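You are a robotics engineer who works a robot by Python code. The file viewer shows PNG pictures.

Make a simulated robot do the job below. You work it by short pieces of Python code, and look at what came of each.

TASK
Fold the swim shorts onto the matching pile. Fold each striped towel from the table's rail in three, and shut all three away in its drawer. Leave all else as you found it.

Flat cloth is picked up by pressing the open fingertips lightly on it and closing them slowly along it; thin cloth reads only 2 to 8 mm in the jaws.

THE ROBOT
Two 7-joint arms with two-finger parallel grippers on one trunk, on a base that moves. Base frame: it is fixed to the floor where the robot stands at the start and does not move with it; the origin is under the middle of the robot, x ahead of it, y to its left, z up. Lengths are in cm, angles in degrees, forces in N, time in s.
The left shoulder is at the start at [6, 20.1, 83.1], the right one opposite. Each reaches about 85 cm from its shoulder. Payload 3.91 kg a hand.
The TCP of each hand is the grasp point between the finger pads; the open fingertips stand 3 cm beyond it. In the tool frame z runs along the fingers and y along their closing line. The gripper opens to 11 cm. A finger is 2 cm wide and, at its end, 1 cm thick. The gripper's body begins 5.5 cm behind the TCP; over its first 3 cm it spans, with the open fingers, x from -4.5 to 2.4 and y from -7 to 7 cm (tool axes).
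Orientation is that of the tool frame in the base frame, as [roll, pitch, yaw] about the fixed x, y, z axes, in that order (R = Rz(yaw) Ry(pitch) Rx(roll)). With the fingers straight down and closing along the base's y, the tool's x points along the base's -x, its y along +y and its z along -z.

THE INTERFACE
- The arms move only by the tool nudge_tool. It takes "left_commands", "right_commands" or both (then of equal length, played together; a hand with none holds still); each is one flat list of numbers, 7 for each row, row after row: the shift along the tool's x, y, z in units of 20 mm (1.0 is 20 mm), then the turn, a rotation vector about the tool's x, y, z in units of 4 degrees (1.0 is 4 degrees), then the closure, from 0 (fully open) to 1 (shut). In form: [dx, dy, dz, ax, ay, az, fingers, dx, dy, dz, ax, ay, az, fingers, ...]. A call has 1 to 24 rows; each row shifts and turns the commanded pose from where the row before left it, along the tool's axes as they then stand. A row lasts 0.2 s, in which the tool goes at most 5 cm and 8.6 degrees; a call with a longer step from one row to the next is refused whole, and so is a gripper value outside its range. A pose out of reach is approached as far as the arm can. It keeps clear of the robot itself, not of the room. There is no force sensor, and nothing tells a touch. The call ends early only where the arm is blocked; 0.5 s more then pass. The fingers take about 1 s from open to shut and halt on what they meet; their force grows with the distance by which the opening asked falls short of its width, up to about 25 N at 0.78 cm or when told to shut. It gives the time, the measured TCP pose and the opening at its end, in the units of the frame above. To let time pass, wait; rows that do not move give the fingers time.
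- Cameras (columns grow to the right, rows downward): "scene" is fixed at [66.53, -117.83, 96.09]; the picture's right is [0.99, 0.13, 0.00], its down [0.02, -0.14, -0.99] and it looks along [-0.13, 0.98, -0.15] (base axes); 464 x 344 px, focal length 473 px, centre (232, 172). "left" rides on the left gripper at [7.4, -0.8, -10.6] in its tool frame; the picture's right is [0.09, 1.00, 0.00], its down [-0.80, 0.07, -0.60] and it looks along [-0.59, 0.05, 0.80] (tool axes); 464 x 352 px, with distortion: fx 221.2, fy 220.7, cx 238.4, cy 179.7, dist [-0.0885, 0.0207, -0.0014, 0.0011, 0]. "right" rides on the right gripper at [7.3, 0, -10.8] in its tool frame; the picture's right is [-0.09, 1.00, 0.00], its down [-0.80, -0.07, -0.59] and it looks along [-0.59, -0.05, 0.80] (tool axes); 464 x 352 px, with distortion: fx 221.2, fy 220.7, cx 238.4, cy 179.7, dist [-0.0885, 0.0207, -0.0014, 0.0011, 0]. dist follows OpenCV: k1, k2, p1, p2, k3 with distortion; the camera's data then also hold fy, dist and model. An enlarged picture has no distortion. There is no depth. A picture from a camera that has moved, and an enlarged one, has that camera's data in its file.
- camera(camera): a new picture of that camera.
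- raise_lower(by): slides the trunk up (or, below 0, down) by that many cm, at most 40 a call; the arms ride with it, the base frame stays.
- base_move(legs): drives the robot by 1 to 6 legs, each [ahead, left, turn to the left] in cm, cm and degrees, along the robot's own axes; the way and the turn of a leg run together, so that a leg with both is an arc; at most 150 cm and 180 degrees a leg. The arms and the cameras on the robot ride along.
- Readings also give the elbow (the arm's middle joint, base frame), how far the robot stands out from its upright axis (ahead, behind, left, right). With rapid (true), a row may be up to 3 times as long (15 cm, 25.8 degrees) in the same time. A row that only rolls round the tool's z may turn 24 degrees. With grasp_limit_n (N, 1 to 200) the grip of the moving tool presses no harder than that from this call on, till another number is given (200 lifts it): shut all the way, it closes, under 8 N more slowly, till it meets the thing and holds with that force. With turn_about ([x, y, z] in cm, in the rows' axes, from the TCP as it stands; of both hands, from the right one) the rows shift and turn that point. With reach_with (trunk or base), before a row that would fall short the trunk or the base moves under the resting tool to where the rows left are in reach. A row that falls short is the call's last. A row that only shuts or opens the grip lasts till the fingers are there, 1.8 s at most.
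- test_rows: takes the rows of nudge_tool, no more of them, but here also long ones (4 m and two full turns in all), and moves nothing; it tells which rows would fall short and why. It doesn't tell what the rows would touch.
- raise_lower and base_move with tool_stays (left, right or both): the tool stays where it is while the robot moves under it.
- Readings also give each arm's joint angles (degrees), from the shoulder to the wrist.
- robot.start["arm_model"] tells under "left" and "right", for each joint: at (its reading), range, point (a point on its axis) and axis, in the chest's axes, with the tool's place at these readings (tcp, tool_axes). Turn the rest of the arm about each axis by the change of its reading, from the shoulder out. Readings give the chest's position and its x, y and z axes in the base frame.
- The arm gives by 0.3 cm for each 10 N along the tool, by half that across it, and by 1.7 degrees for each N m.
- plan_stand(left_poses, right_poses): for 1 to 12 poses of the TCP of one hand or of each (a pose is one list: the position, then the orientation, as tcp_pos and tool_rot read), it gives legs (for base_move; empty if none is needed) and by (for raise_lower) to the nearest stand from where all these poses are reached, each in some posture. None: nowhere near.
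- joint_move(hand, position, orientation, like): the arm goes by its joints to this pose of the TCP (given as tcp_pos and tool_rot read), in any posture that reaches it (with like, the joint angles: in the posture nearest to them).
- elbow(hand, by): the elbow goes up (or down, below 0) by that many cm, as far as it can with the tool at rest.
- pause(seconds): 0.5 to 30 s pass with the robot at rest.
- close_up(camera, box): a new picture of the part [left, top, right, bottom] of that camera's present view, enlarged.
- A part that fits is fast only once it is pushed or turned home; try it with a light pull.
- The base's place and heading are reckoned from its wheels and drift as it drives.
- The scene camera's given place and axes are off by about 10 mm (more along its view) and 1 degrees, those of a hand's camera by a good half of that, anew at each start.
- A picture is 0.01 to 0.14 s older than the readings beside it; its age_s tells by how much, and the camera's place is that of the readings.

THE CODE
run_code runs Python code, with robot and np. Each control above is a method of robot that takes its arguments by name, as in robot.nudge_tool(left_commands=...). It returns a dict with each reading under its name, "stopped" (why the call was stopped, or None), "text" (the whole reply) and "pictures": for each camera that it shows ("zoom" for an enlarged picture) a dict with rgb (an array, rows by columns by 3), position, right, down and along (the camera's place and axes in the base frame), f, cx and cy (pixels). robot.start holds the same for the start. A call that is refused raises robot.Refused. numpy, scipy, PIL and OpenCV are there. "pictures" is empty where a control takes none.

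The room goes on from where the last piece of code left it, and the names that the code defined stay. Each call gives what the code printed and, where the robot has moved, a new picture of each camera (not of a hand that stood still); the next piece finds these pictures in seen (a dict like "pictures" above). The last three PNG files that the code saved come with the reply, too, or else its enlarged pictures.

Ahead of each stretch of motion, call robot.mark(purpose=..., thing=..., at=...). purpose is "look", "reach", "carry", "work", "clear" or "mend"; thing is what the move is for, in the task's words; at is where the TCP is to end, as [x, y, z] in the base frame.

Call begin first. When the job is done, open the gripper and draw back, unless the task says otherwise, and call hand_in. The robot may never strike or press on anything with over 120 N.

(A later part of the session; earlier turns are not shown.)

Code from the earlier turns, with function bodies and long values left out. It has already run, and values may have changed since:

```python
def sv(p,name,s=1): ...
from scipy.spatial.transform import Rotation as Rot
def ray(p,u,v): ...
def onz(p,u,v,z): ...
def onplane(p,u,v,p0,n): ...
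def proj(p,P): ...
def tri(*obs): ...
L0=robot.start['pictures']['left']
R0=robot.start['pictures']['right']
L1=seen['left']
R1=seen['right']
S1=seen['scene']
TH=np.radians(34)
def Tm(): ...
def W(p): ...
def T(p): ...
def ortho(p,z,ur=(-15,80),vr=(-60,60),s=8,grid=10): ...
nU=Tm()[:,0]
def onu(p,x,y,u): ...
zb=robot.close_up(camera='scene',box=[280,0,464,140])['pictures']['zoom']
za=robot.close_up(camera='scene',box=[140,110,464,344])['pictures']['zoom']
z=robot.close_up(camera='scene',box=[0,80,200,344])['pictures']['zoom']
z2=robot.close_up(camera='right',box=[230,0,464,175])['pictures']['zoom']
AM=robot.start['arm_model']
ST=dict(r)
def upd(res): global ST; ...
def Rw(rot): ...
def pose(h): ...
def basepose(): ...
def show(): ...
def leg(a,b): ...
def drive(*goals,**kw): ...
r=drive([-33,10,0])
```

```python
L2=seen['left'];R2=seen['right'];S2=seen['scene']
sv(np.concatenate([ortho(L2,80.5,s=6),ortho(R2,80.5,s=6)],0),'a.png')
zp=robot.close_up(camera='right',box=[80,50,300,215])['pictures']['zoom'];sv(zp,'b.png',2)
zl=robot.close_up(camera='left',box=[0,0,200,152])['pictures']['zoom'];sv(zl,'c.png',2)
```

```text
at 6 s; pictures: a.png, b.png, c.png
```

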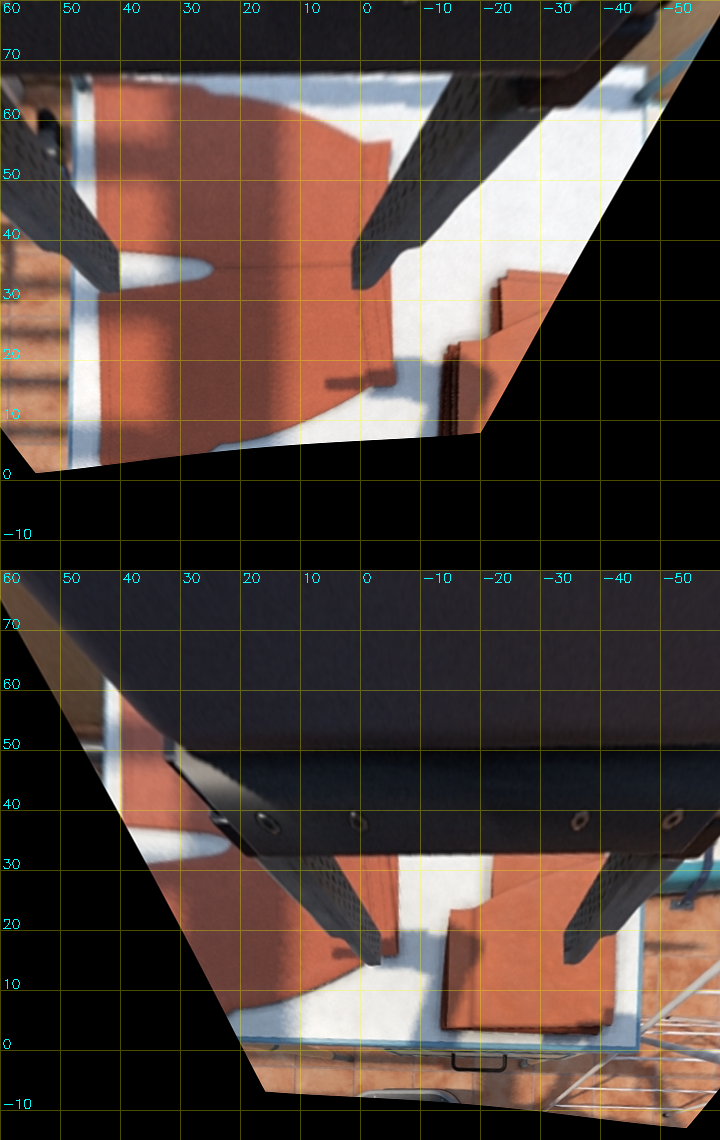

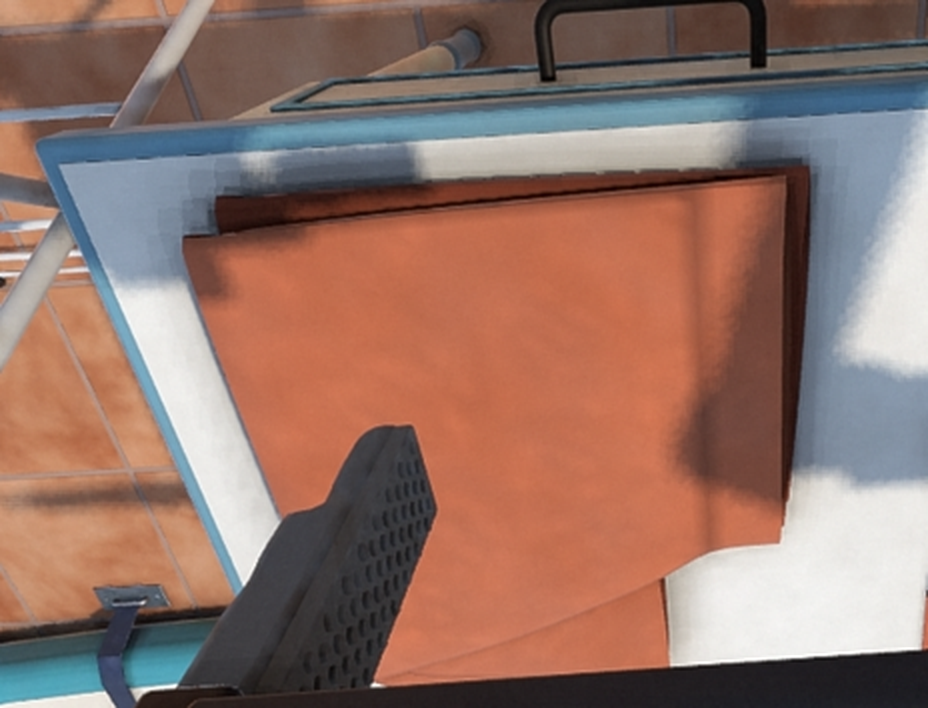

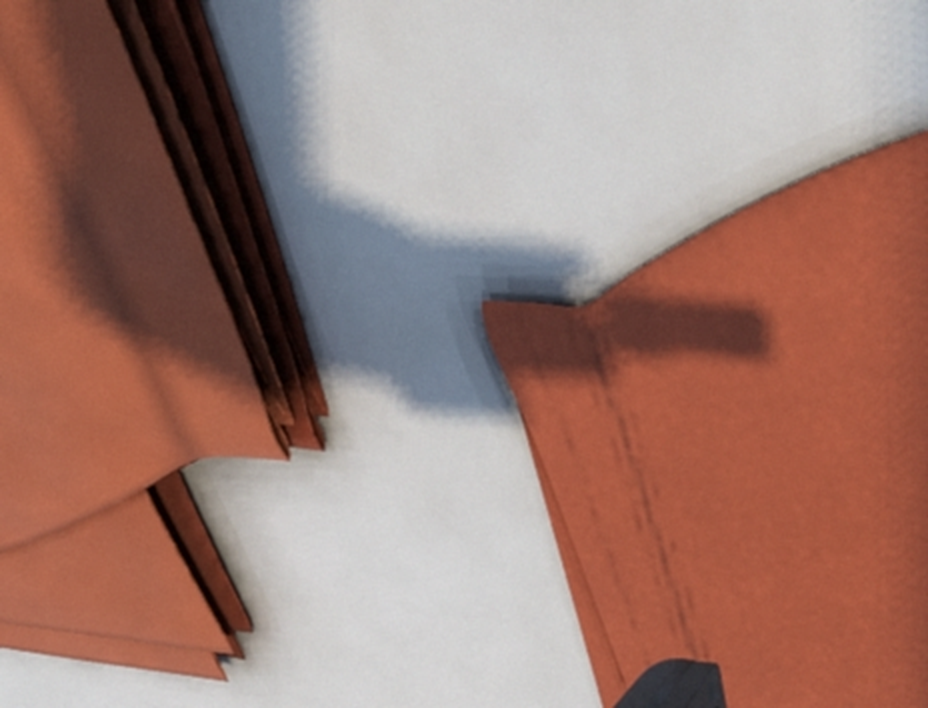

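```python
def TT(*o):
    X,e=tri(*o);return T(X),e
print('white corner',TT((zp,57/2,164/2),(L1,25/2.5,428/2.5)),TT((zp,57/2,164/2),(za,586/2,304/2)))
print('pile top near-left',TT((zp,785/2,176/2),(za,331/2,182/2)))
print('pile top near-right',TT((zp,184/2,238/2),(za,556/2,229/2)))
print('pile waist corner',TT((zp,780/2,543/2),(zl,290/2,460/2)))
print('shorts waist near corner',TT((zl,484/2,301/2),(R2,306,143),(L1,415/2.5,368/2.5)))
print('seam junction',TT((L1,597/2.5,489/2.5),(L2,152,158)))
print('crotch',TT((L2,254,163),(R2,421,206)))
print('handle posts',TT((zp,548/2,78/2),(za,372/2,383/2)),TT((zp,760/2,66/2),(za,297/2,346/2)))
# arm model
def fk(h,q):
    m=AM[h];R=np.eye(3);t=np.zeros(3);pts=[]
    for i in range(7):
        p=R@np.array(m['point'][i])+t;a=R@np.array(m['axis'][i]);a/=np.linalg.norm(a);pts.append(p)
        Ri=Rot.from_rotvec(a*np.radians(q[i]-m['at'][i])).as_matrix()
        R=Ri@R;t=Ri@(t-p)+p
    return R@np.array(m['tcp'])+t, R@np.array(m['tool_axes']).T, np.array(pts)
from scipy.optimize import least_squares
def Rz(d): return Rot.from_euler('z',d,degrees=True).as_matrix()
def ik(h,p,R,base,cz,q0=None):
    B=Rz(base[2]);o=np.array([base[0],base[1],cz])
    pc=B.T@(np.array(p)-o);Rc=B.T@R
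    q0=np.array(ST[h+'_joint angles'] if q0 is None else q0,float);rg=np.array(AM[h]['range'],float)
    q0=np.clip(q0,rg[:,0]+2.1,rg[:,1]-2.1)
    def f(q):
        a,b,_=fk(h,q);return np.r_[a-pc,Rot.from_matrix(b@Rc.T).as_rotvec()*30,(q-q0)*0.003]
    s=least_squares(f,q0,bounds=(rg[:,0]+2,rg[:,1]-2))
    pts=fk(h,s.x)[2]@B.T+o
    return s.x,float(np.linalg.norm(s.fun[:6])),pts
def ori(tilt=0,roll=0,az=0):
    # fingers down; roll about vertical (0: camera on the robot's side, closing along v); then lean the fingers by tilt toward azimuth az (0:+u, 90:+v)
    R=Rz(roll)@np.diag([-1.,1,-1])
    ax=np.array([np.sin(np.radians(az)),-np.cos(np.radians(az)),0])
    return Rot.from_rotvec(ax*np.radians(tilt)).as_matrix()@R
print(ori(30))
for h in('left','right'):
    print(fk(h,ST[h+'_joint angles'])[0]+[basepose()[0],basepose()[1],ST['chest position'][2]],pose(h)[0])
for bu in(-14,-10,-7):
  for tl in(20,30):
    for h,p in(('left',[64,39,83]),('right',[54,-1,83])):
        q,e,pts=ik(h,p,ori(tl),[bu,10,0],111);print(bu,tl,h,q,round(e,2),'elb',pts[3],'wr',pts[5])
```

```text
white corner (array([  1.05, -46.12,  80.25]), [0.31, 0.31]) (array([  0.23, -45.34,  80.49]), [0.59, 0.59])
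pile top near-left (array([  2.66, -14.25,  82.76]), [0.74, 0.74])
pile top near-right (array([  2.93, -39.47,  83.37]), [0.68, 0.68])
pile waist corner (array([ 22.65, -15.02,  82.  ]), [0.13, 0.13])
shorts waist near corner (array([16.26, -6.06, 79.87]), [0.21, 0.09, 0.29])
seam junction (array([32.88,  3.35, 85.18]), [0.1, 0.1])
crotch (array([34.1 , 24.32, 82.71]), [0.34, 0.34])
handle posts (array([ -0.19, -25.03,  70.85]), [0.72, 0.72]) (array([  0.06, -14.24,  70.75]), [0.86, 0.86])
[[-0.87  0.    0.5 ]
 [ 0.    1.    0.  ]
 [-0.5   0.   -0.87]]
[ 15.93  19.44 113.17] [ 15.92  19.51 113.04]
[  1.25 -18.16 110.62] [  1.41 -18.16 110.44]
-14 20 left [  9.88  92.81  -1.24   4.   -16.09  59.33  -7.96] 1.14 elb [ 25.14  35.05 107.53] wr [ 55.66  38.81 102.26]
-14 20 right [-10.63  73.8  -10.2   59.18 -23.32  31.92  23.95] 0.0 elb [ 23.76  -7.7  122.  ] wr [ 46.99  -1.   102.27]
-14 30 left [ 10.99  83.59   0.69  26.03 -19.66  38.11  -4.5 ] 0.01 elb [ 24.85  37.49 112.42] wr [ 53.75  39.   100.76]
-14 30 right [-16.94  73.03 -20.79  68.78 -20.07  14.22  28.24] 0.0 elb [ 22.78  -4.63 123.58] wr [ 43.75  -1.   100.76]
-10 20 left [ 10.28  79.14  -0.82  32.79 -19.82  45.89  -2.74] 0.0 elb [ 28.53  37.93 115.02] wr [ 56.99  39.   102.27]
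-10 20 right [-14.18  69.17 -13.98  71.88 -23.11  24.48  27.35] 0.0 elb [ 26.48  -6.95 125.03] wr [ 46.99  -1.   102.27]
-10 30 left [ 11.52  73.59  -0.11  47.8  -24.9   26.87   2.2 ] 0.0 elb [ 27.63  39.54 117.82] wr [ 53.75  39.   100.76]
-10 30 right [-22.22  70.35 -25.99  80.05 -13.72   6.98  26.24] 0.0 elb [ 25.32  -2.68 125.89] wr [ 43.75  -1.   100.76]
-7 20 left [ 10.56  72.2   -1.19  47.83 -22.38  38.11   0.79] 0.0 elb [ 30.5   39.27 118.75] wr [ 56.99  39.   102.27]
-7 20 right [-17.47  66.62 -17.36  80.21 -21.68  19.23  28.72] 0.0 elb [ 28.44  -5.94 126.88] wr [ 46.99  -1.   102.27]
-7 30 left [ 11.32  68.5   -1.79  59.24 -27.73  20.63   6.43] 0.0 elb [ 29.69  40.23 120.59] wr [ 53.75  39.   100.76]
-7 30 right [-25.67  68.8  -28.6   87.65  -8.61   2.1   23.42] 0.0 elb [ 27.25  -1.46 127.24] wr [ 43.75  -1.01 100.76]
at 6 s; pictures: none, as the robot has not moved
```

```python
from scipy.interpolate import PchipInterpolator
from scipy.spatial.transform import Slerp
GR={'left':0.0,'right':0.0}
CMD={}
def g_of(w): return float(np.clip(1-w/11.0,0,1))
def plan(paths,v=3.5,w=7.0,nmin=2,ease=True,start=None,n=None):
    # paths: hand -> list of (p,R,closure); same count for both hands
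    hs=list(paths);K=len(paths[hs[0]]);P={};Rs={};G={}
    for h in hs:
        p0,R0=(start or {}).get(h,pose(h));ps=[p0];rs=[R0];gs=[GR[h]]
        for p,R,g in paths[h]:
            ps.append(ps[-1] if p is None else np.array(p,float));rs.append(rs[-1] if R is None else R);gs.append(gs[-1] if g is None else g)
        P[h]=np.array(ps);Rs[h]=Rot.from_matrix(np.array(rs));G[h]=np.array(gs)
    vs=np.broadcast_to(v,K);d=[]
    for k in range(K):
        d.append(max([0.3]+[max(np.linalg.norm(P[h][k+1]-P[h][k])/vs[k],np.degrees((Rs[h][k].inv()*Rs[h][k+1]).magnitude())/w) for h in hs]))
    t=np.r_[0,np.cumsum(d)];N=n or max(nmin,int(np.ceil(t[-1]+(1 if ease else 0))))
    while True:
        sp=np.ones(N)
        if ease and N>=4: sp[0]=sp[-1]=0.5
        s=np.cumsum(sp)/sp.sum()*t[-1];s[-1]=t[-1];out={};ok=True;poses={}
        for h in hs:
            pp=PchipInterpolator(t,P[h])(s) if K>1 else P[h][0]+np.outer(s/t[-1],P[h][1]-P[h][0])
            rr=Slerp(t,Rs[h])(s).as_matrix();gg=np.interp(s,t,G[h])
            p0=P[h][0];R0=Rs[h][0].as_matrix();rows=[]
            for p,R,g in zip(pp,rr,gg):
                dp=R0.T@(p-p0);dr=np.degrees(Rot.from_matrix(R0.T@R).as_rotvec())
                if np.linalg.norm(dp)>4.9 or np.linalg.norm(dr)>8.4: ok=False
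                rows.append([*(dp/2),*(dr/4),float(np.clip(g,0,1))]);p0,R0=p,R
            out[h]=np.array(rows);poses[h]=list(zip(pp,rr))
        if ok: return out,poses
        N+=1
def kw_of(rows,a=0,b=None): return {h+'_commands':[round(float(x),4) for x in rows[h][a:b].ravel()] for h in rows}
def test(paths,**k):
    rows,_=plan(paths,**k);N=len(next(iter(rows.values())))
    if N>24:
        k.update(n=None);print('(',N,'rows; first 24 tested)')
    print(robot.test_rows(**kw_of(rows,0,24))['text'])
def go(paths,extra={},quiet=False,**k):
    rows,poses=plan(paths,**k);N=len(next(iter(rows.values())))
    nc=int(np.ceil(N/24));sz=int(np.ceil(N/nc))
    for a in range(0,N,sz):
        res=upd(robot.nudge_tool(**kw_of(rows,a,a+sz),**extra))
        for h in rows: GR[h]=float(rows[h][a:a+sz][-1,6]);CMD[h]=poses[h][min(a+sz,N)-1]
        if res['stopped'] or 'short' in res['text']:
            print('!!',res['text']);break
    if not quiet:
        for h in rows:
            p,R=pose(h);print(h,N,'rows ->',p,'err',p-CMD[h][0],'rot err %.1f'%np.degrees(Rot.from_matrix(R@CMD[h][1].T).magnitude()),'w',ST[h+'_gripper_width'])
    return res
def mark(purpose,thing,p): robot.mark(purpose=purpose,thing=thing,at=[round(float(x),1) for x in W(p)])
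ZT=80.2
Rg=ori(22)
def tcp_of(tip,R): return np.array(tip,float)-3*R[:,2]
pl=tcp_of([64,38.5,ZT+1],Rg)-6*Rg[:,2];pr=tcp_of([54,-1,ZT+1],Rg)-6*Rg[:,2]
mark('reach','swim shorts',pl)
drive([-10.5,9.5,0]);show()
paths={'left':[([50,32,98],ori(14),0.3),(pl,Rg,g_of(6.5))],'right':[([42,-6,98],ori(14),0.3),(pr,Rg,g_of(6.5))]}
test(paths)
```

```text
legs [[22.26, -0.83, -0.1]]
t 8.4 stopped None base [-11.27   9.76   0.1 ] chest z 111.05
left [ 37.84  18.73 113.01] z [-0. -0. -1.] x [-1. -0.  0.] w 10.99 q [-24.9, 31.3, -3.0, 80.3, -17.4, 76.9, 27.4] elb [ 10.57  32.66 140.7 ]
right [ 23.27 -18.93 110.44] z [-0.  0. -1.] x [-1. -0.  0.] w 10.99 q [-6.1, -0.9, -8.1, 113.8, -21.8, 67.9, 6.6] elb [ -5.61 -22.27 142.8 ]
every row is in reach
at 8 s; pictures: scene, right, left
```

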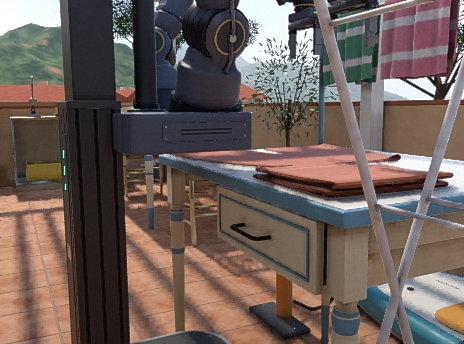

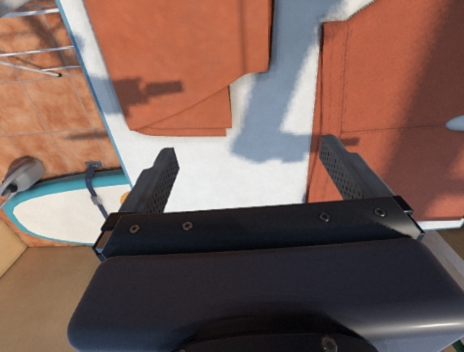

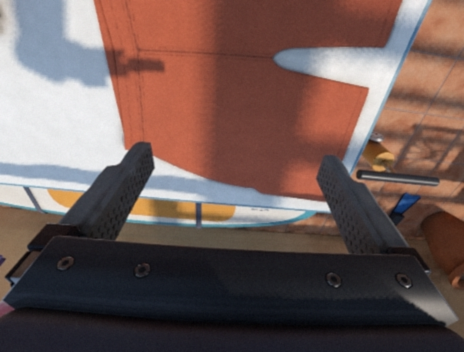

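```python
L3=seen['left'];R3=seen['right']
print('seam junction',TT((L3,139,50),(L2,152,158)),'crotch',TT((L3,273,57),(L2,254,163)))
sv(ortho(L3,80.6,ur=(25,75),vr=(-15,55),s=12,grid=5),'a.png')
r=go(paths);show()
```

```text
seam junction (array([35.58,  1.36, 81.  ]), [0.18, 0.18]) crotch (array([34.9 , 24.51, 80.79]), [0.18, 0.18])
left 13 rows -> [60.58 38.62 89.6 ] err [-0.05  0.12  0.06] rot err 0.1 w 6.53
right 13 rows -> [50.57 -0.98 89.65] err [-0.06  0.02  0.11] rot err 0.1 w 6.51
t 12.9 stopped None base [-11.29   9.76   0.1 ] chest z 111.05
left [60.58 38.62 89.6 ] z [ 0.37 -0.   -0.93] x [-0.93  0.   -0.37] w 6.53 q [7.6, 64.7, -2.9, 51.2, -19.5, 40.4, -0.2] elb [ 25.01  38.49 123.3 ]
right [50.57 -0.98 89.65] z [ 0.38 -0.   -0.93] x [-0.93  0.   -0.38] w 6.51 q [-17.4, 57.5, -12.1, 83.0, -32.4, 24.9, 36.5] elb [ 22.09  -8.75 131.  ]
at 13 s; pictures: scene, right, left, a.png
```

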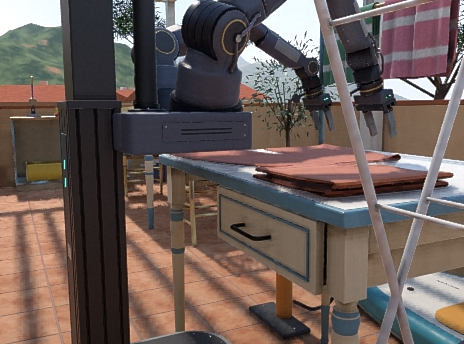

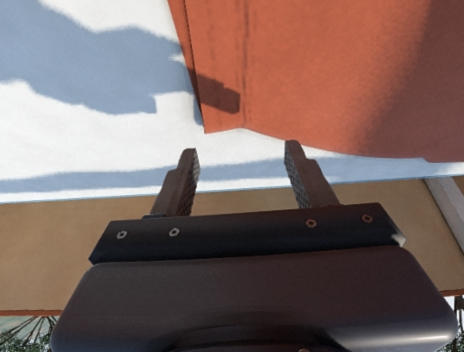

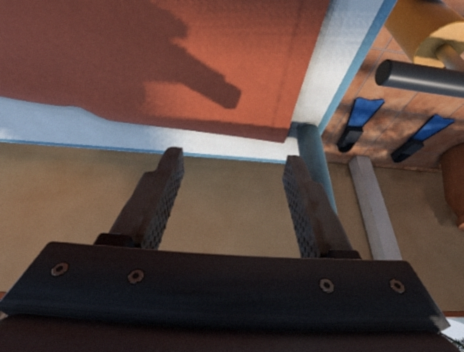

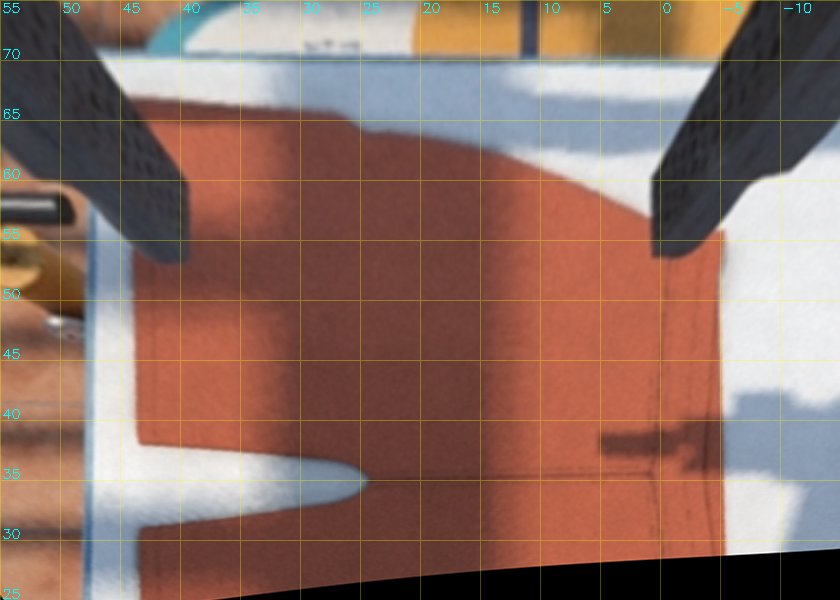

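```python
L4=seen['left'];R4=seen['right']
def und(cam,box=[0,0,464,352]): return robot.close_up(camera=cam,box=box)['pictures']['zoom']
a=und('left',[140,40,380,222]);b=und('right',[120,40,360,222])
sv(a,'a.png',2);sv(b,'b.png',2)
sv(np.concatenate([ortho(L4,80.6,ur=(48,74),vr=(22,52),s=16,grid=5),ortho(R4,80.6,ur=(42,68),vr=(-14,16),s=16,grid=5)],1),'c.png')
# where the finger tips should appear
for h,p in(('left',a),('right',b)):
    P,R=pose(h);w=ST[h+'_gripper_width']/2
    print(h,proj(p,W([P+R@[x,y,3] for y in(-w,w) for x in(1,-1)]))*2)
```

```text
left [[198.89 383.21]
 [203.25 477.98]
 [557.02 412.39]
 [534.85 502.96]]
right [[294.88 397.8 ]
 [315.62 488.86]
 [649.79 369.38]
 [644.42 464.55]]
at 13 s; pictures: a.png, b.png, c.png
```

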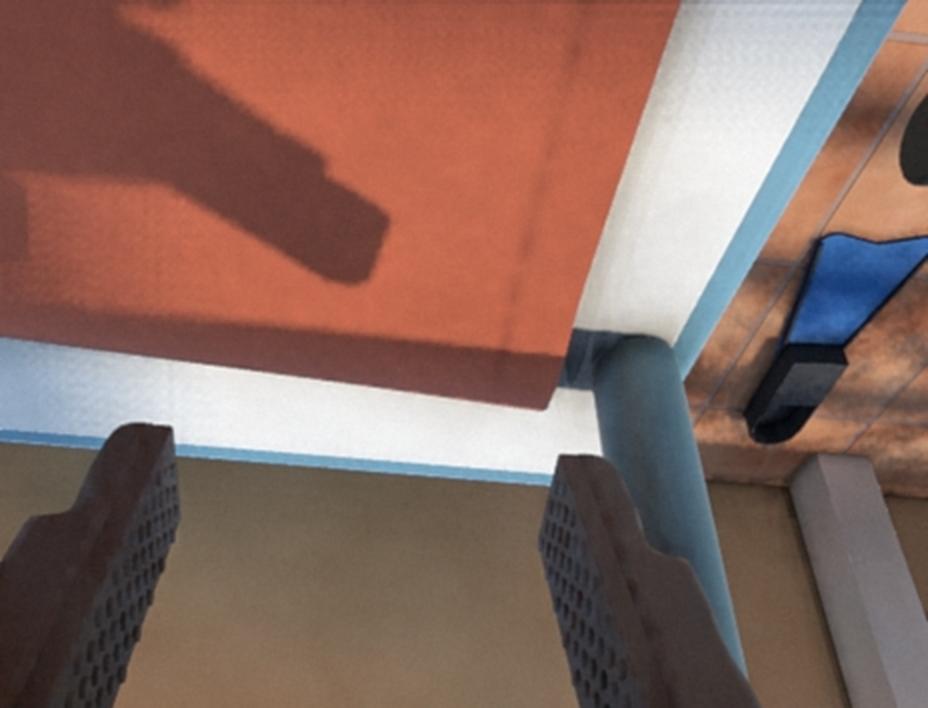

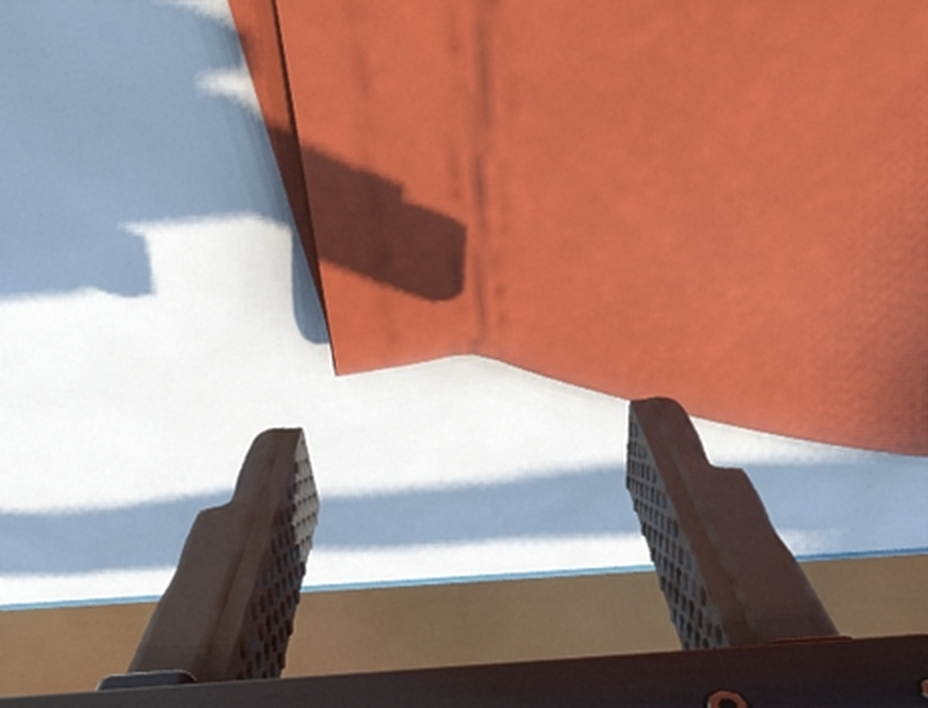

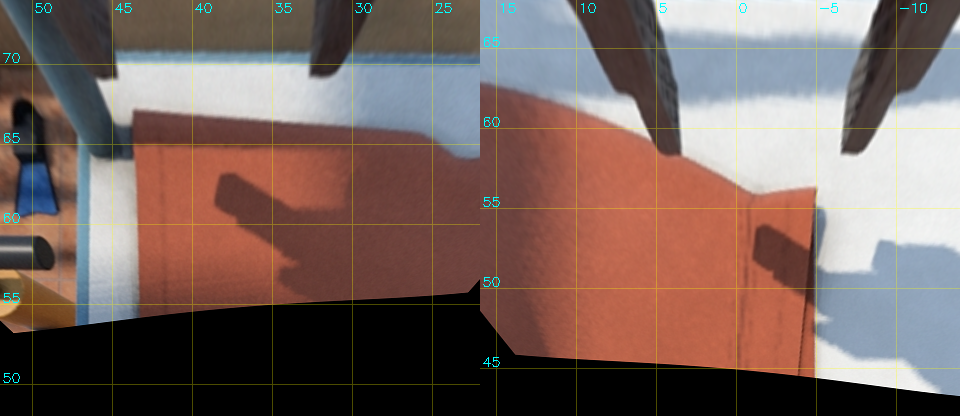

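```python
A4,B4=a,b
CAL={c:np.zeros(6) for c in('left','right','scene')}
def fix(p,cam,c=None,dx=None):
    c=CAL[cam] if c is None else c
    M=np.stack([p['right'],p['down'],p['along']],1);M=Rot.from_matrix(M).as_matrix()
    q=dict(p);q['position']=np.array(p['position'])+M@c[:3]
    M=M@Rot.from_rotvec(np.radians(c[3:])).as_matrix()
    if dx is not None:
        Q=Rz(dx[2]);o=W([-20,10,0]);q['position']=Q@(q['position']-o)+o+[dx[0],dx[1],0];M=Q@M
    q['right'],q['down'],q['along']=M.T
    return q
h2=lambda *x:[v/2 for v in x];h25=lambda *x:[v/2.5 for v in x]
OBS={
'crotch':[(L2,'left',1,254,163),(L3,'left',2,273,57),(R2,'right',1,421,206),(R3,'right',2,446,124)],
'junction':[(L1,'left',0,*h25(597,489)),(L2,'left',1,152,158),(L3,'left',2,139,50),(R3,'right',2,341.5,133)],
'waistnear':[(zl,'left',1,*h2(484,301)),(R2,'right',1,306,143),(L1,'left',0,*h25(415,368)),(R3,'right',2,321,23)],
'hemfar':[(L1,'left',0,*h25(1064,524)),(A4,'left',2,*h2(548,409))],
'waistfar':[(L1,'left',0,*h25(636,616)),(L2,'left',1,140,219),(B4,'right',2,*h2(336,376))],
'hemin_far':[(L1,'left',0,*h25(1043,322)),(L3,'left',2,367,88)],
'hemin_near':[(L1,'left',0,*h25(1034,249)),(L3,'left',2,384,48),(L2,'left',1,339,156)],
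'white':[(zp,'right',1,*h2(57,164)),(L1,'left',0,*h25(25,428)),(za,'scene',None,*h2(586,304))],
'pilewaist':[(zp,'right',1,*h2(780,543)),(zl,'left',1,*h2(290,460)),(R3,'right',2,268,71)],
'pilehem':[(zl,'left',1,*h2(227,680)),(R3,'right',2,226.5,135.5)],
'pileNL':[(zp,'right',1,*h2(785,176)),(za,'scene',None,*h2(331,182))],
'pileNR':[(zp,'right',1,*h2(184,238)),(za,'scene',None,*h2(556,229))],
'hp1':[(zp,'right',1,*h2(548,78)),(za,'scene',None,*h2(372,383))],
'hp2':[(zp,'right',1,*h2(760,66)),(za,'scene',None,*h2(297,346)),(z2,'right',0,*h2(153,629))],
'legR':[(R0,'right',0,215,148),(R1,'right',0,219,125),(zp,'right',1,*h2(468,42))],
'legL':[(R0,'right',0,393,22.5),(z2,'right',0,*h2(492,116))],
'rackfoot':[(R0,'right',0,162.5,127),(R1,'right',0,176,108),(L1,'left',0,*h25(238,153))],
}
FLOOR={'legR':0.3,'legL':0.3,'rackfoot':0.5}
def toolpts(p,cam,w):
    nom={'left':([7.4,-0.8,-10.6]),'right':([7.3,0,-10.8])}
FT=[]
def addtips(p,cam,P,R,w,pix):
    for (x,y),uv in zip(((1,-1),(-1,-1),(1,1),(-1,1)),pix): FT.append((p,cam,P,R,x,y*w/2,uv))
addtips(A4,'left',W(pose('left')[0]),Tm()@pose('left')[1],6.53,[h2(172,427),h2(180,520),h2(560,456),h2(540,540)])
addtips(B4,'right',W(pose('right')[0]),Tm()@pose('right')[1],6.51,[h2(301,428),h2(318,510),h2(630,401),h2(627,485)])
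addtips(L0,'left',np.array(robot.start['left_tcp_pos']),Rw(robot.start['left_tool_rot']),10.99,[h25(378,356),h25(386,425),h25(820,385),h25(795,440)])
addtips(R0,'right',np.array(robot.start['right_tcp_pos']),Rw(robot.start['right_tool_rot']),10.99,[h2(344,294),h2(354,335),h2(638,270),h2(636,312)])
names=list(OBS);X0=np.array([tri(*[(o[0],o[3],o[4]) for o in OBS[n]])[0] for n in names])
cams=['left','right','scene']
def res(x,verbose=False):
    c={k:x[6*i:6*i+6] for i,k in enumerate(cams)};dx={None:None,2:None,0:x[18:21],1:x[21:24]};fa,fb=x[24:26];X=x[26:].reshape(-1,3);out=[]
    for n,Xi in zip(names,X):
        for p,cam,st,u,v in OBS[n]:
            e=(proj(fix(p,cam,c[cam],dx[st]),Xi)[0]-[u,v])/p['f']*221/0.8;out+=list(e)
            if verbose and np.linalg.norm(e)>1.5: print(n,cam,e)
        if n in FLOOR: out.append((Xi[2]-FLOOR[n])/0.5)
    for p,cam,P,R,sx,y,uv in FT:
        e=(proj(fix(p,cam,c[cam]),P+R@[sx*fa,y,fb])[0]-uv)/p['f']*221/1.0;out+=list(e)
        if verbose and np.linalg.norm(e)>1.5: print('tip',cam,e)
    for k in cams: out+=list(c[k]/(np.array([.5,.5,.9,.5,.5,.5])*(1.8 if k=='scene' else 1)))
    out+=list(x[18:24]/0.4)+[(fa-1)/0.15,(fb-3)/0.1]
    return np.array(out)
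s=least_squares(res,np.r_[np.zeros(24),1,3,X0.ravel()],loss='soft_l1');res(s.x,True)
for i,k in enumerate(cams): CAL[k]=s.x[6*i:6*i+6];print(k,CAL[k])
print(s.x[18:26])
for n,X in zip(names,s.x[26:].reshape(-1,3)): print(n,T(X))
```

```text
crotch right [-17.13  -6.31]
legR right [ 1.54 -1.1 ]
tip left [ 0.51 -3.14]
tip left [-1.6  -0.48]
left [ 0.38 -0.93  1.07 -0.34 -0.9   0.53]
right [-0.17 -0.2  -1.19  0.33  0.9   0.38]
scene [ 0.35  0.16 -1.19 -0.27  0.23  0.12]
[ 0.06  0.13 -0.31  0.25  0.11 -0.05  0.92  2.95]
crotch [34.98 24.16 80.52]
junction [35.42  1.29 80.28]
waistnear [15.76 -5.3  80.21]
hemfar [68.05 44.   79.07]
waistfar [54.33 -4.44 81.77]
hemin_far [38.49 42.66 80.13]
hemin_near [31.69 42.88 79.99]
white [  0.19 -46.    79.67]
pilewaist [ 22.12 -14.24  82.21]
pilehem [ 33.41 -22.43  81.87]
pileNL [  2.93 -13.85  81.92]
pileNR [  3.04 -40.08  82.62]
hp1 [ -0.14 -24.88  69.86]
hp2 [  0.2  -13.75  69.71]
legR [  3.41 -41.68   0.08]
legL [ 5.82 43.73  0.28]
rackfoot [-19.94 -52.42   0.47]
at 13 s; pictures: none, as the robot has not moved
```

```python
def F(cam,p=None): return fix(seen[cam] if p is None else p,cam)
def zoom(cam,box): return fix(robot.close_up(camera=cam,box=list(box))['pictures']['zoom'],cam)
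def tz(p,x,y,z): return T(onz(p,x,y,z))
a=fix(A4,'left');b=fix(B4,'right')
print([tz(a,x/2,y/2,80.0) for x,y in((548,409),(200,366),(680,0),(640,336))],[tz(b,x/2,y/2,81.3) for x,y in((336,376),(470,354),(628,402))])
ZT=79.7
tl=tcp_of([64.2,38.6,ZT+0.37+0.2],Rg);tr=tcp_of([52.8,-1.0,ZT+0.37+0.2],Rg)
mark('reach','swim shorts',tl)
r=go({'left':[(tl-1.5*Rg[:,2],Rg,None),(tl,Rg,None)],'right':[(tr-1.5*Rg[:,2],Rg,None),(tr,Rg,None)]},v=[2,0.6])
```

```text
[array([67.01, 43.67, 80.  ]), array([66.25, 34.15, 80.  ]), array([56.64, 43.38, 80.  ]), array([64.11, 45.27, 80.  ])] [array([54.85, -4.56, 81.3 ]), array([54.44, -0.82, 81.3 ]), array([56.92,  3.69, 81.3 ])]
left 7 rows -> [63.1  38.56 83.38] err [ 0.02 -0.04  0.33] rot err 0.0 w 6.53
right 7 rows -> [51.53 -1.02 83.37] err [-0.15 -0.02  0.32] rot err 0.4 w 6.51
at 15 s; pictures: scene, right, left
```

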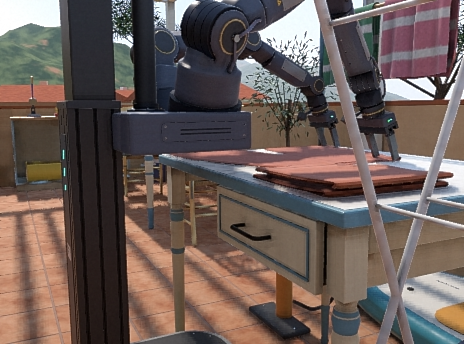

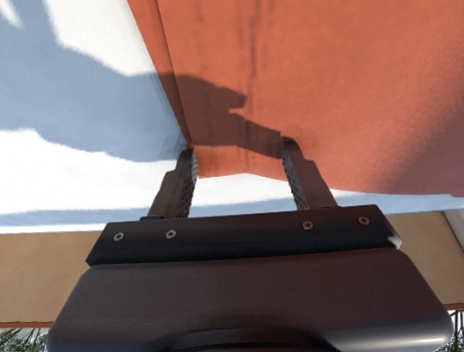

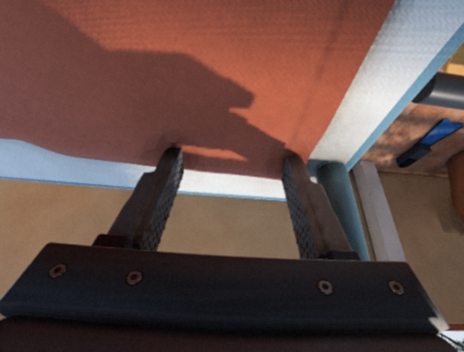

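```python
def grip(hs,g1,n=10,extra={},hold=0):
    kw={}
    for h in hs:
        gg=list(np.linspace(GR[h],g1,n+1)[1:])+[g1]*hold
        kw[h+'_commands']=[float(x) for g in gg for x in [0,0,0,0,0,0,g]];GR[h]=g1
    res=upd(robot.nudge_tool(**kw,**extra))
    for h in hs: print(h,pose(h)[0],'w',ST[h+'_gripper_width'],'t',ST['time'],res['stopped'])
    return res
mark('work','swim shorts',tl)
r=grip(['left','right'],1.0,n=9)
sv(zoom('scene',[300,100,440,190]),'a.png',2)
```

```text
left [63.19 38.42 83.38] w 0.86 t 18.9 None
right [51.75 -0.66 83.4 ] w 1.13 t 18.9 None
at 19 s; pictures: scene, right, left, a.png
```

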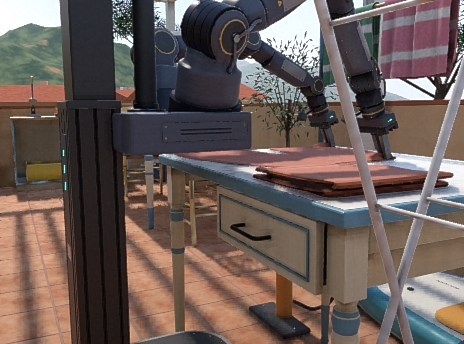

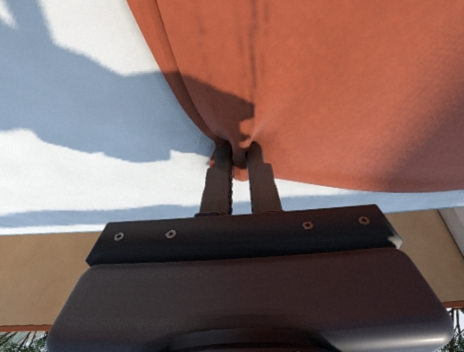

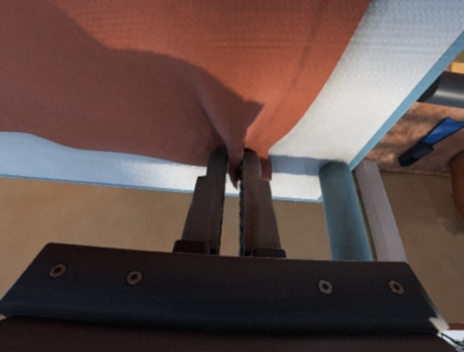

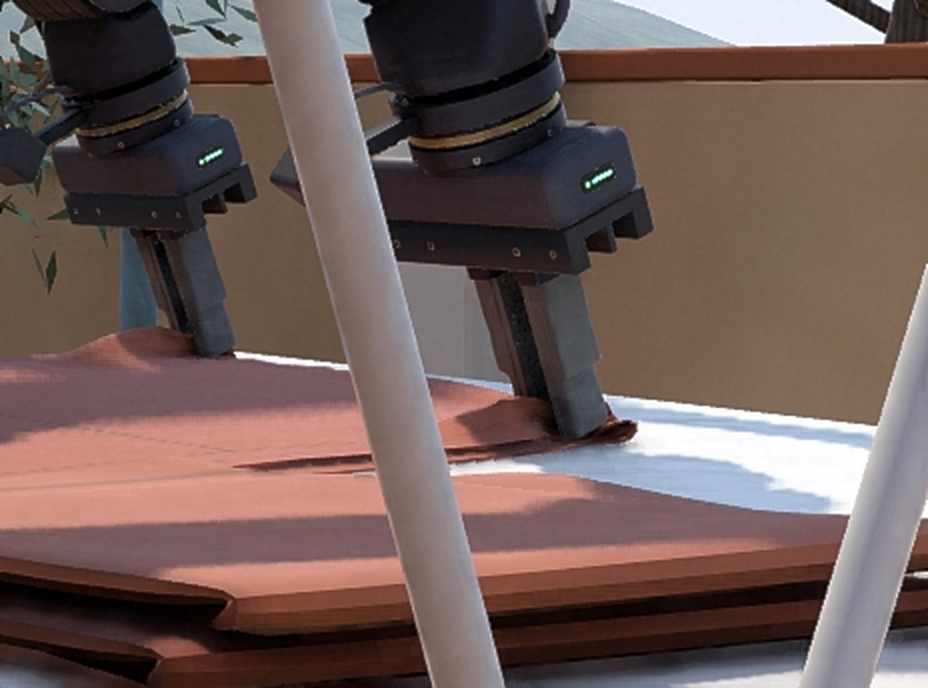

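```python
for bu in(-35,-40):
  for tl_ in(35,45):
    for h,p in(('left',[4.5,37,83.5]),('right',[16,0.5,83.5])):
        q,e,pts=ik(h,p,ori(tl_),[bu,10,0],111);print(bu,tl_,h,q,round(e,2),'elb',pts[3],'wr',pts[5])
mark('work','swim shorts',[49,37.5,100])
paths={'left':[([60.5,38.2,89],ori(25),None),([50,37.3,100],ori(35),None)],'right':[([50.5,-0.5,87],ori(25),None),([45.5,0.3,93],ori(35),None)]}
r=go(paths,v=2.5,start=CMD);show()
```

```text
-35 35 left [  9.58  47.73 -16.48 134.39  -9.09 -40.95 -13.84] 0.0 elb [ -4.5   41.9  130.99] wr [ -7.25  37.   100.29]
-35 35 right [   7.53   62.71   21.41  111.54 -131.14   45.87  118.82] 0.01 elb [  0.63 -19.11 124.29] wr [  4.25   0.52 100.3 ]
-35 45 left [ 18.4   52.59 -11.57 136.63 -12.85 -58.38 -17.94] 0.0 elb [ -3.68  45.19 127.44] wr [-9.99 37.   98.  ]
-35 45 right [-46.16  76.   -40.33 115.11   5.12 -33.49  30.82] 0.0 elb [ -6.44   9.32 126.86] wr [ 1.51  0.5  98.  ]
-40 35 left [  5.53  48.44 -17.15 125.73  -7.73 -32.26 -10.95] 0.0 elb [ -8.99  40.17 131.29] wr [ -7.25  37.   100.29]
-40 35 right [-38.29  71.   -38.04 101.37 -13.98 -12.26  39.75] 0.0 elb [ -9.07   4.74 128.2 ] wr [  4.25   0.5  100.3 ]
-40 45 left [ 13.21  51.91 -12.07 128.64 -10.01 -49.2  -14.82] 0.0 elb [ -8.26  43.04 128.56] wr [-9.99 37.   98.  ]
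-40 45 right [-42.45  76.58 -41.69 105.51   0.5  -26.63  32.72] 0.0 elb [ -9.89   8.06 126.05] wr [ 1.51  0.5  98.  ]
left 10 rows -> [49.91 37.26 99.89] err [-0.09 -0.04 -0.11] rot err 0.4 w 0.76
right 10 rows -> [45.42  0.28 93.02] err [-0.08 -0.02  0.02] rot err 0.2 w 1.0
t 21.4 stopped None base [-11.29   9.76   0.1 ] chest z 111.05
left [49.91 37.26 99.89] z [ 0.58  0.   -0.82] x [-0.82 -0.   -0.58] w 0.76 q [-2.8, 35.5, -13.1, 94.7, -23.5, 13.6, 9.2] elb [ 14.24  38.27 137.3 ]
right [45.42  0.28 93.02] z [ 0.57 -0.   -0.82] x [-0.82 -0.   -0.57] w 1.0 q [-41.7, 55.3, -37.6, 103.8, -31.7, 0.2, 50.9] elb [ 15.53   0.14 135.5 ]
at 22 s; pictures: scene, right, left
```

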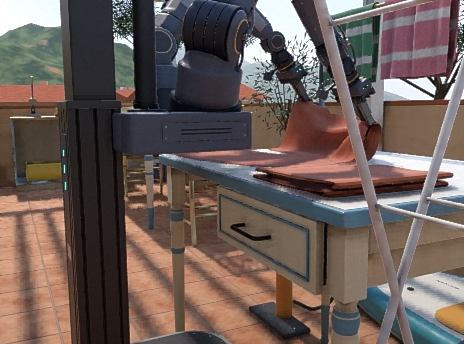

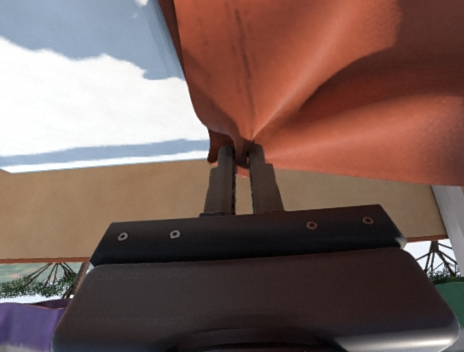

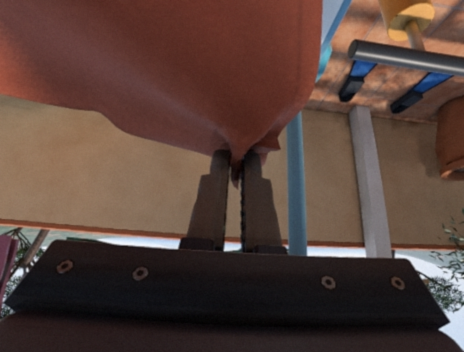

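```python
sv(zoom('scene',[250,70,410,190]),'a.png',2)
```

```text
at 22 s; pictures: a.png
```

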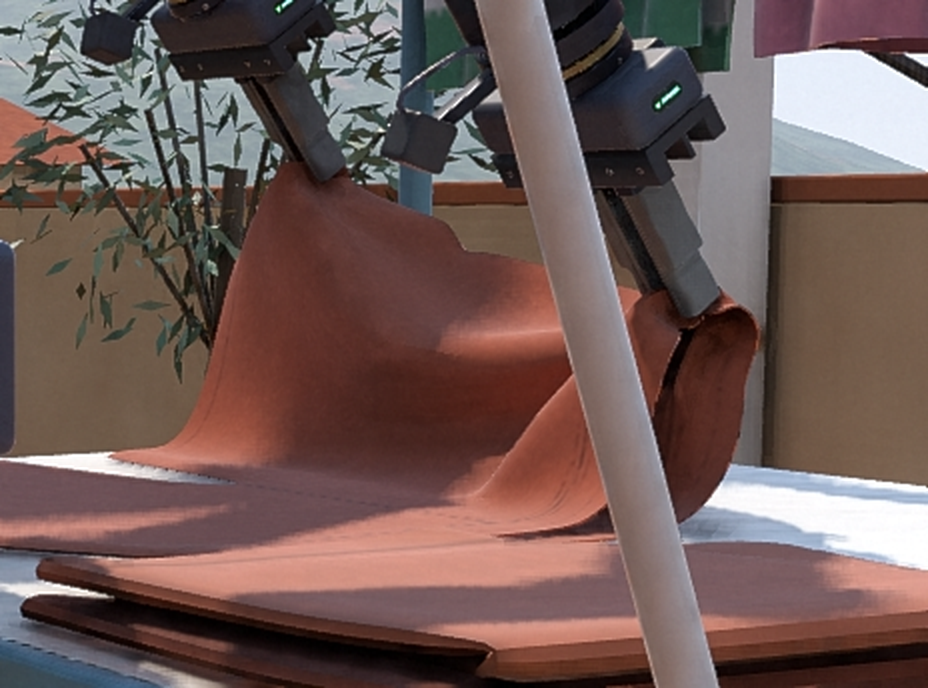

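```python
def sync():
    for h in('left','right'): CMD[h]=pose(h)
mark('work','swim shorts',[25,37.3,100])
r=drive([-36.3,9.76,0.1]);show();sync()
sv(zoom('scene',[200,70,380,200]),'a.png',2)
```

```text
legs [[-25.01, 0.04, -0.0]]
t 24.1 stopped None base [-36.5    9.66  -0.2 ] chest z 111.05
left [24.7  37.01 99.94] z [ 0.58 -0.   -0.82] x [-0.82  0.   -0.58] w 0.76 q [-2.7, 35.5, -13.0, 94.5, -23.4, 13.8, 9.1] elb [-10.89  38.22 137.2 ]
right [19.92  0.08 93.06] z [ 0.57 -0.   -0.82] x [-0.82  0.   -0.57] w 0.97 q [-41.7, 55.2, -37.6, 103.9, -31.7, 0.1, 50.9] elb [ -9.9    0.16 135.5 ]
at 25 s; pictures: scene, right, left, a.png
```

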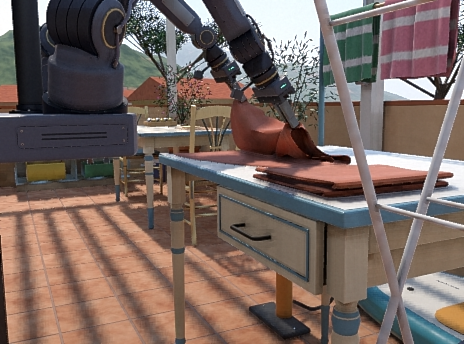

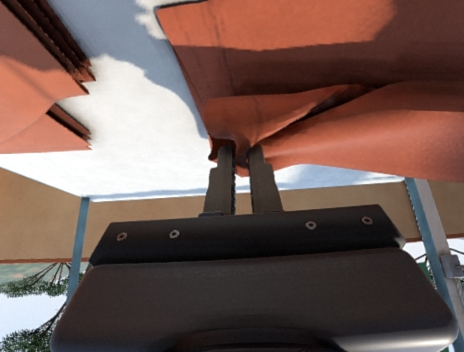

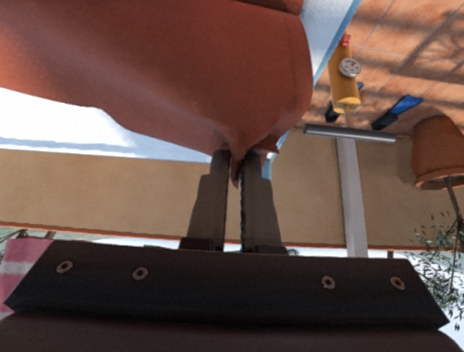

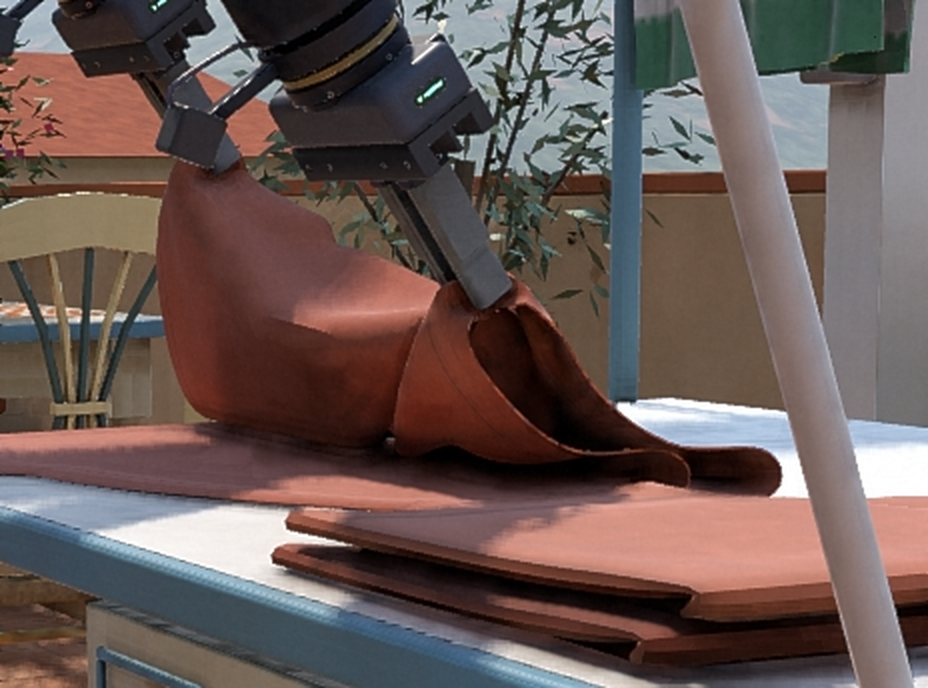

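```python
def tv(p,x,y,v): return T(onplane(p,x,y,W([0,v,0]),Tm()[:,1]))
def tu(p,x,y,u): return T(onplane(p,x,y,W([u,0,0]),Tm()[:,0]))
z=zoom('scene',[200,70,380,200])
for x,y in((780,470),(688,470),(490,305),(560,462),(400,430)): print((x,y),tv(z,x/2,y/2,-4.5))
R5=F('right');L5=F('left')
print('near waist corner',tz(R5,155,9,80.5),tz(R5,208,100,80.3))
sv(np.concatenate([ortho(L5,80.2,ur=(0,72),vr=(10,55),s=9),ortho(R5,80.2,ur=(0,72),vr=(-30,30),s=9)],1),'a.png')
```

```text
(780, 470) [37.05 -4.5  80.61]
(688, 470) [31.18 -4.5  80.94]
(490, 305) [19.19 -4.5  89.46]
(560, 462) [23.41 -4.5  81.78]
(400, 430) [14.3  -4.5  83.79]
near waist corner [16.54 -5.38 80.5 ] [27.42 -3.49 80.3 ]
at 25 s; pictures: a.png
```

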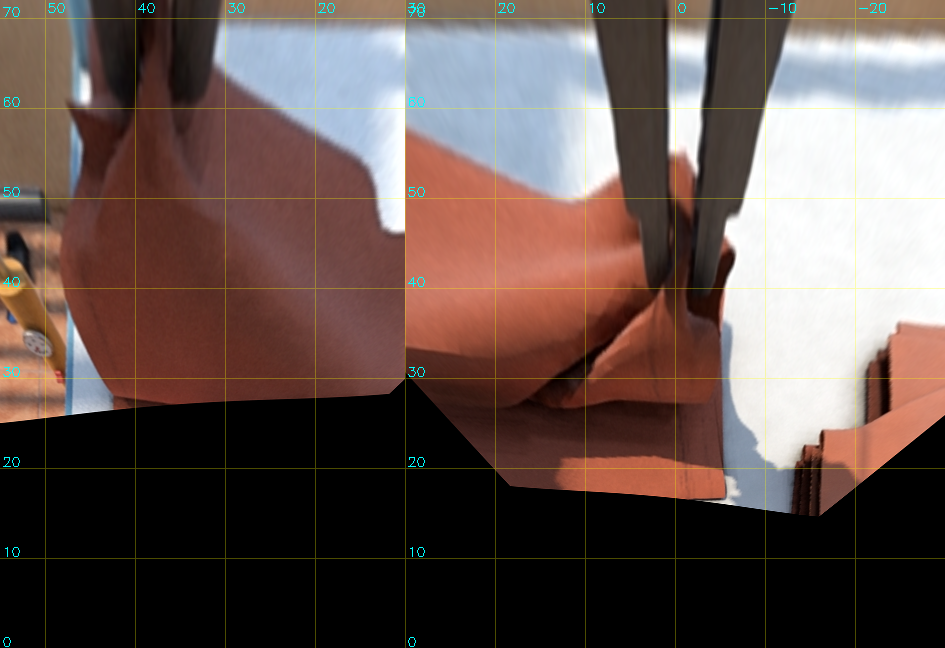

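```python
paths={'left':[([19.5,36,105],ori(48),None),([9,36.5,98.5],ori(58),None),([3.0,37,84],ori(60),None)],
       'right':[([18.5,0.3,93],ori(44),None),([16,0.3,90],ori(51),None),([14.1,0.3,84.5],ori(52),None)]}
test(paths,v=2.5,start=CMD)
mark('work','swim shorts',[3,37,84])
r=go(paths,v=2.5,start=CMD);show()
sv(zoom('scene',[150,100,370,220]),'a.png',2)
```

```text
every row is in reach
left 16 rows -> [ 2.93 36.93 84.08] err [-0.07 -0.07  0.08] rot err 0.4 w 0.73
right 16 rows -> [14.1  0.3 84.5] err [-0. -0.  0.] rot err 0.2 w 0.97
t 28.9 stopped None base [-36.48   9.66  -0.2 ] chest z 111.04
left [ 2.93 36.93 84.08] z [ 0.87  0.   -0.5 ] x [-0.5  -0.   -0.87] w 0.73 q [2.5, 71.3, -33.5, 137.1, -16.5, -92.4, 3.9] elb [  1.46  34.72 120.7 ]
right [14.1  0.3 84.5] z [ 0.79 -0.   -0.62] x [-0.62  0.   -0.79] w 0.97 q [-59.8, 90.1, -52.6, 118.3, 1.5, -40.8, 54.9] elb [-13.58  16.88 121.  ]
at 29 s; pictures: scene, right, left, a.png
```

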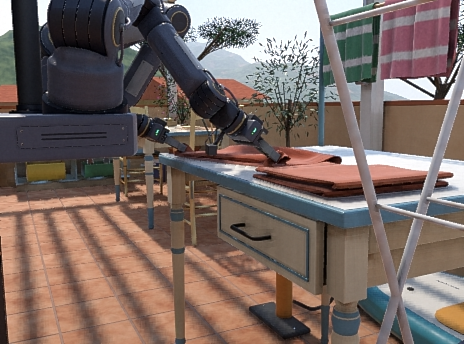

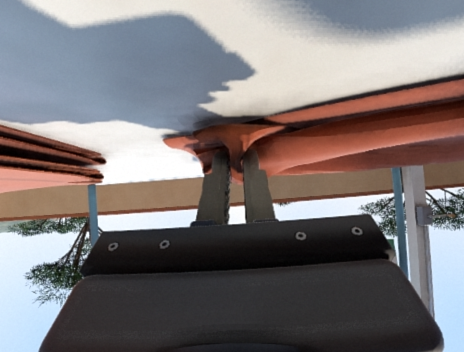

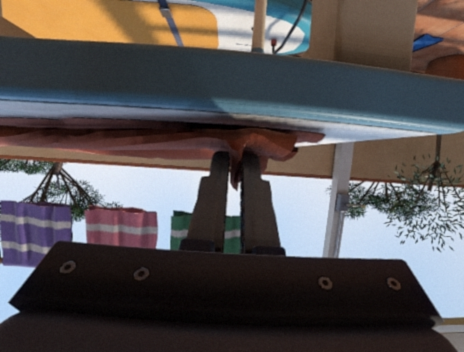

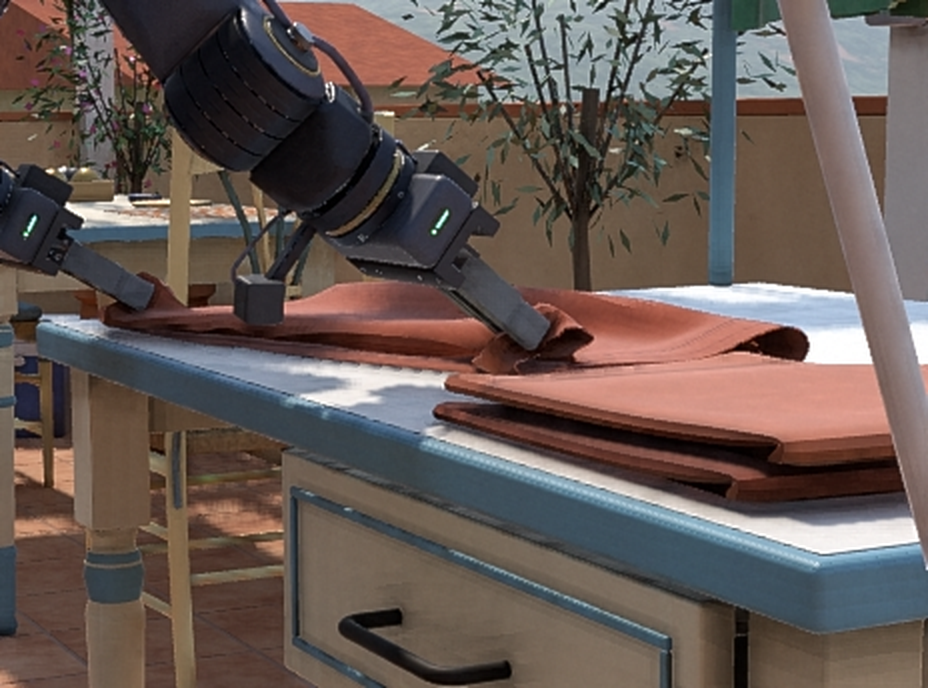

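```python
mark('clear','swim shorts',[6,33,106])
r=grip(['left','right'],g_of(4.5),n=4)
paths={'left':[([0.5,37,87.5],ori(56),None),([2,35,98],ori(30),0.3),([7,32,106],ori(0),0.1)],
       'right':[([11.5,0.3,88],ori(50),None),([9,0,98],ori(28),0.3),([10,-2,106],ori(0),0.1)]}
r=go(paths,v=3.5,start=CMD);show()
L6=F('left');R6=F('right')
sv(np.concatenate([ortho(L6,80.8,ur=(-5,50),vr=(-15,52),s=9,grid=5),ortho(R6,80.8,ur=(-5,50),vr=(-15,52),s=9,grid=5)],0),'a.png')
sv(zoom('scene',[150,100,370,220]),'b.png',2)
```

```text
left [ 3.   36.95 84.03] w 4.54 t 30.9 None
right [14.09  0.32 84.46] w 4.51 t 30.9 None
left 11 rows -> [  6.95  31.82 106.1 ] err [-0.05 -0.18  0.1 ] rot err 0.1 w 9.88
right 11 rows -> [  9.97  -2.08 105.98] err [-0.03 -0.08 -0.02] rot err 0.2 w 9.94
t 34.4 stopped None base [-36.48   9.66  -0.2 ] chest z 111.02
left [  6.95  31.82 106.1 ] z [ 0. -0. -1.] x [-1. -0. -0.] w 9.88 q [-36.4, 23.0, -39.8, 103.1, -6.4, 58.4, 2.4] elb [-19.96  33.   143.  ]
right [  9.97  -2.08 105.98] z [ 0.  0. -1.] x [-1.  0. -0.] w 9.94 q [-30.1, 30.6, -16.2, 94.8, -12.6, 61.5, 22.2] elb [-15.79 -12.51 141.3 ]
at 34 s; pictures: scene, right, left, a.png, b.png
```

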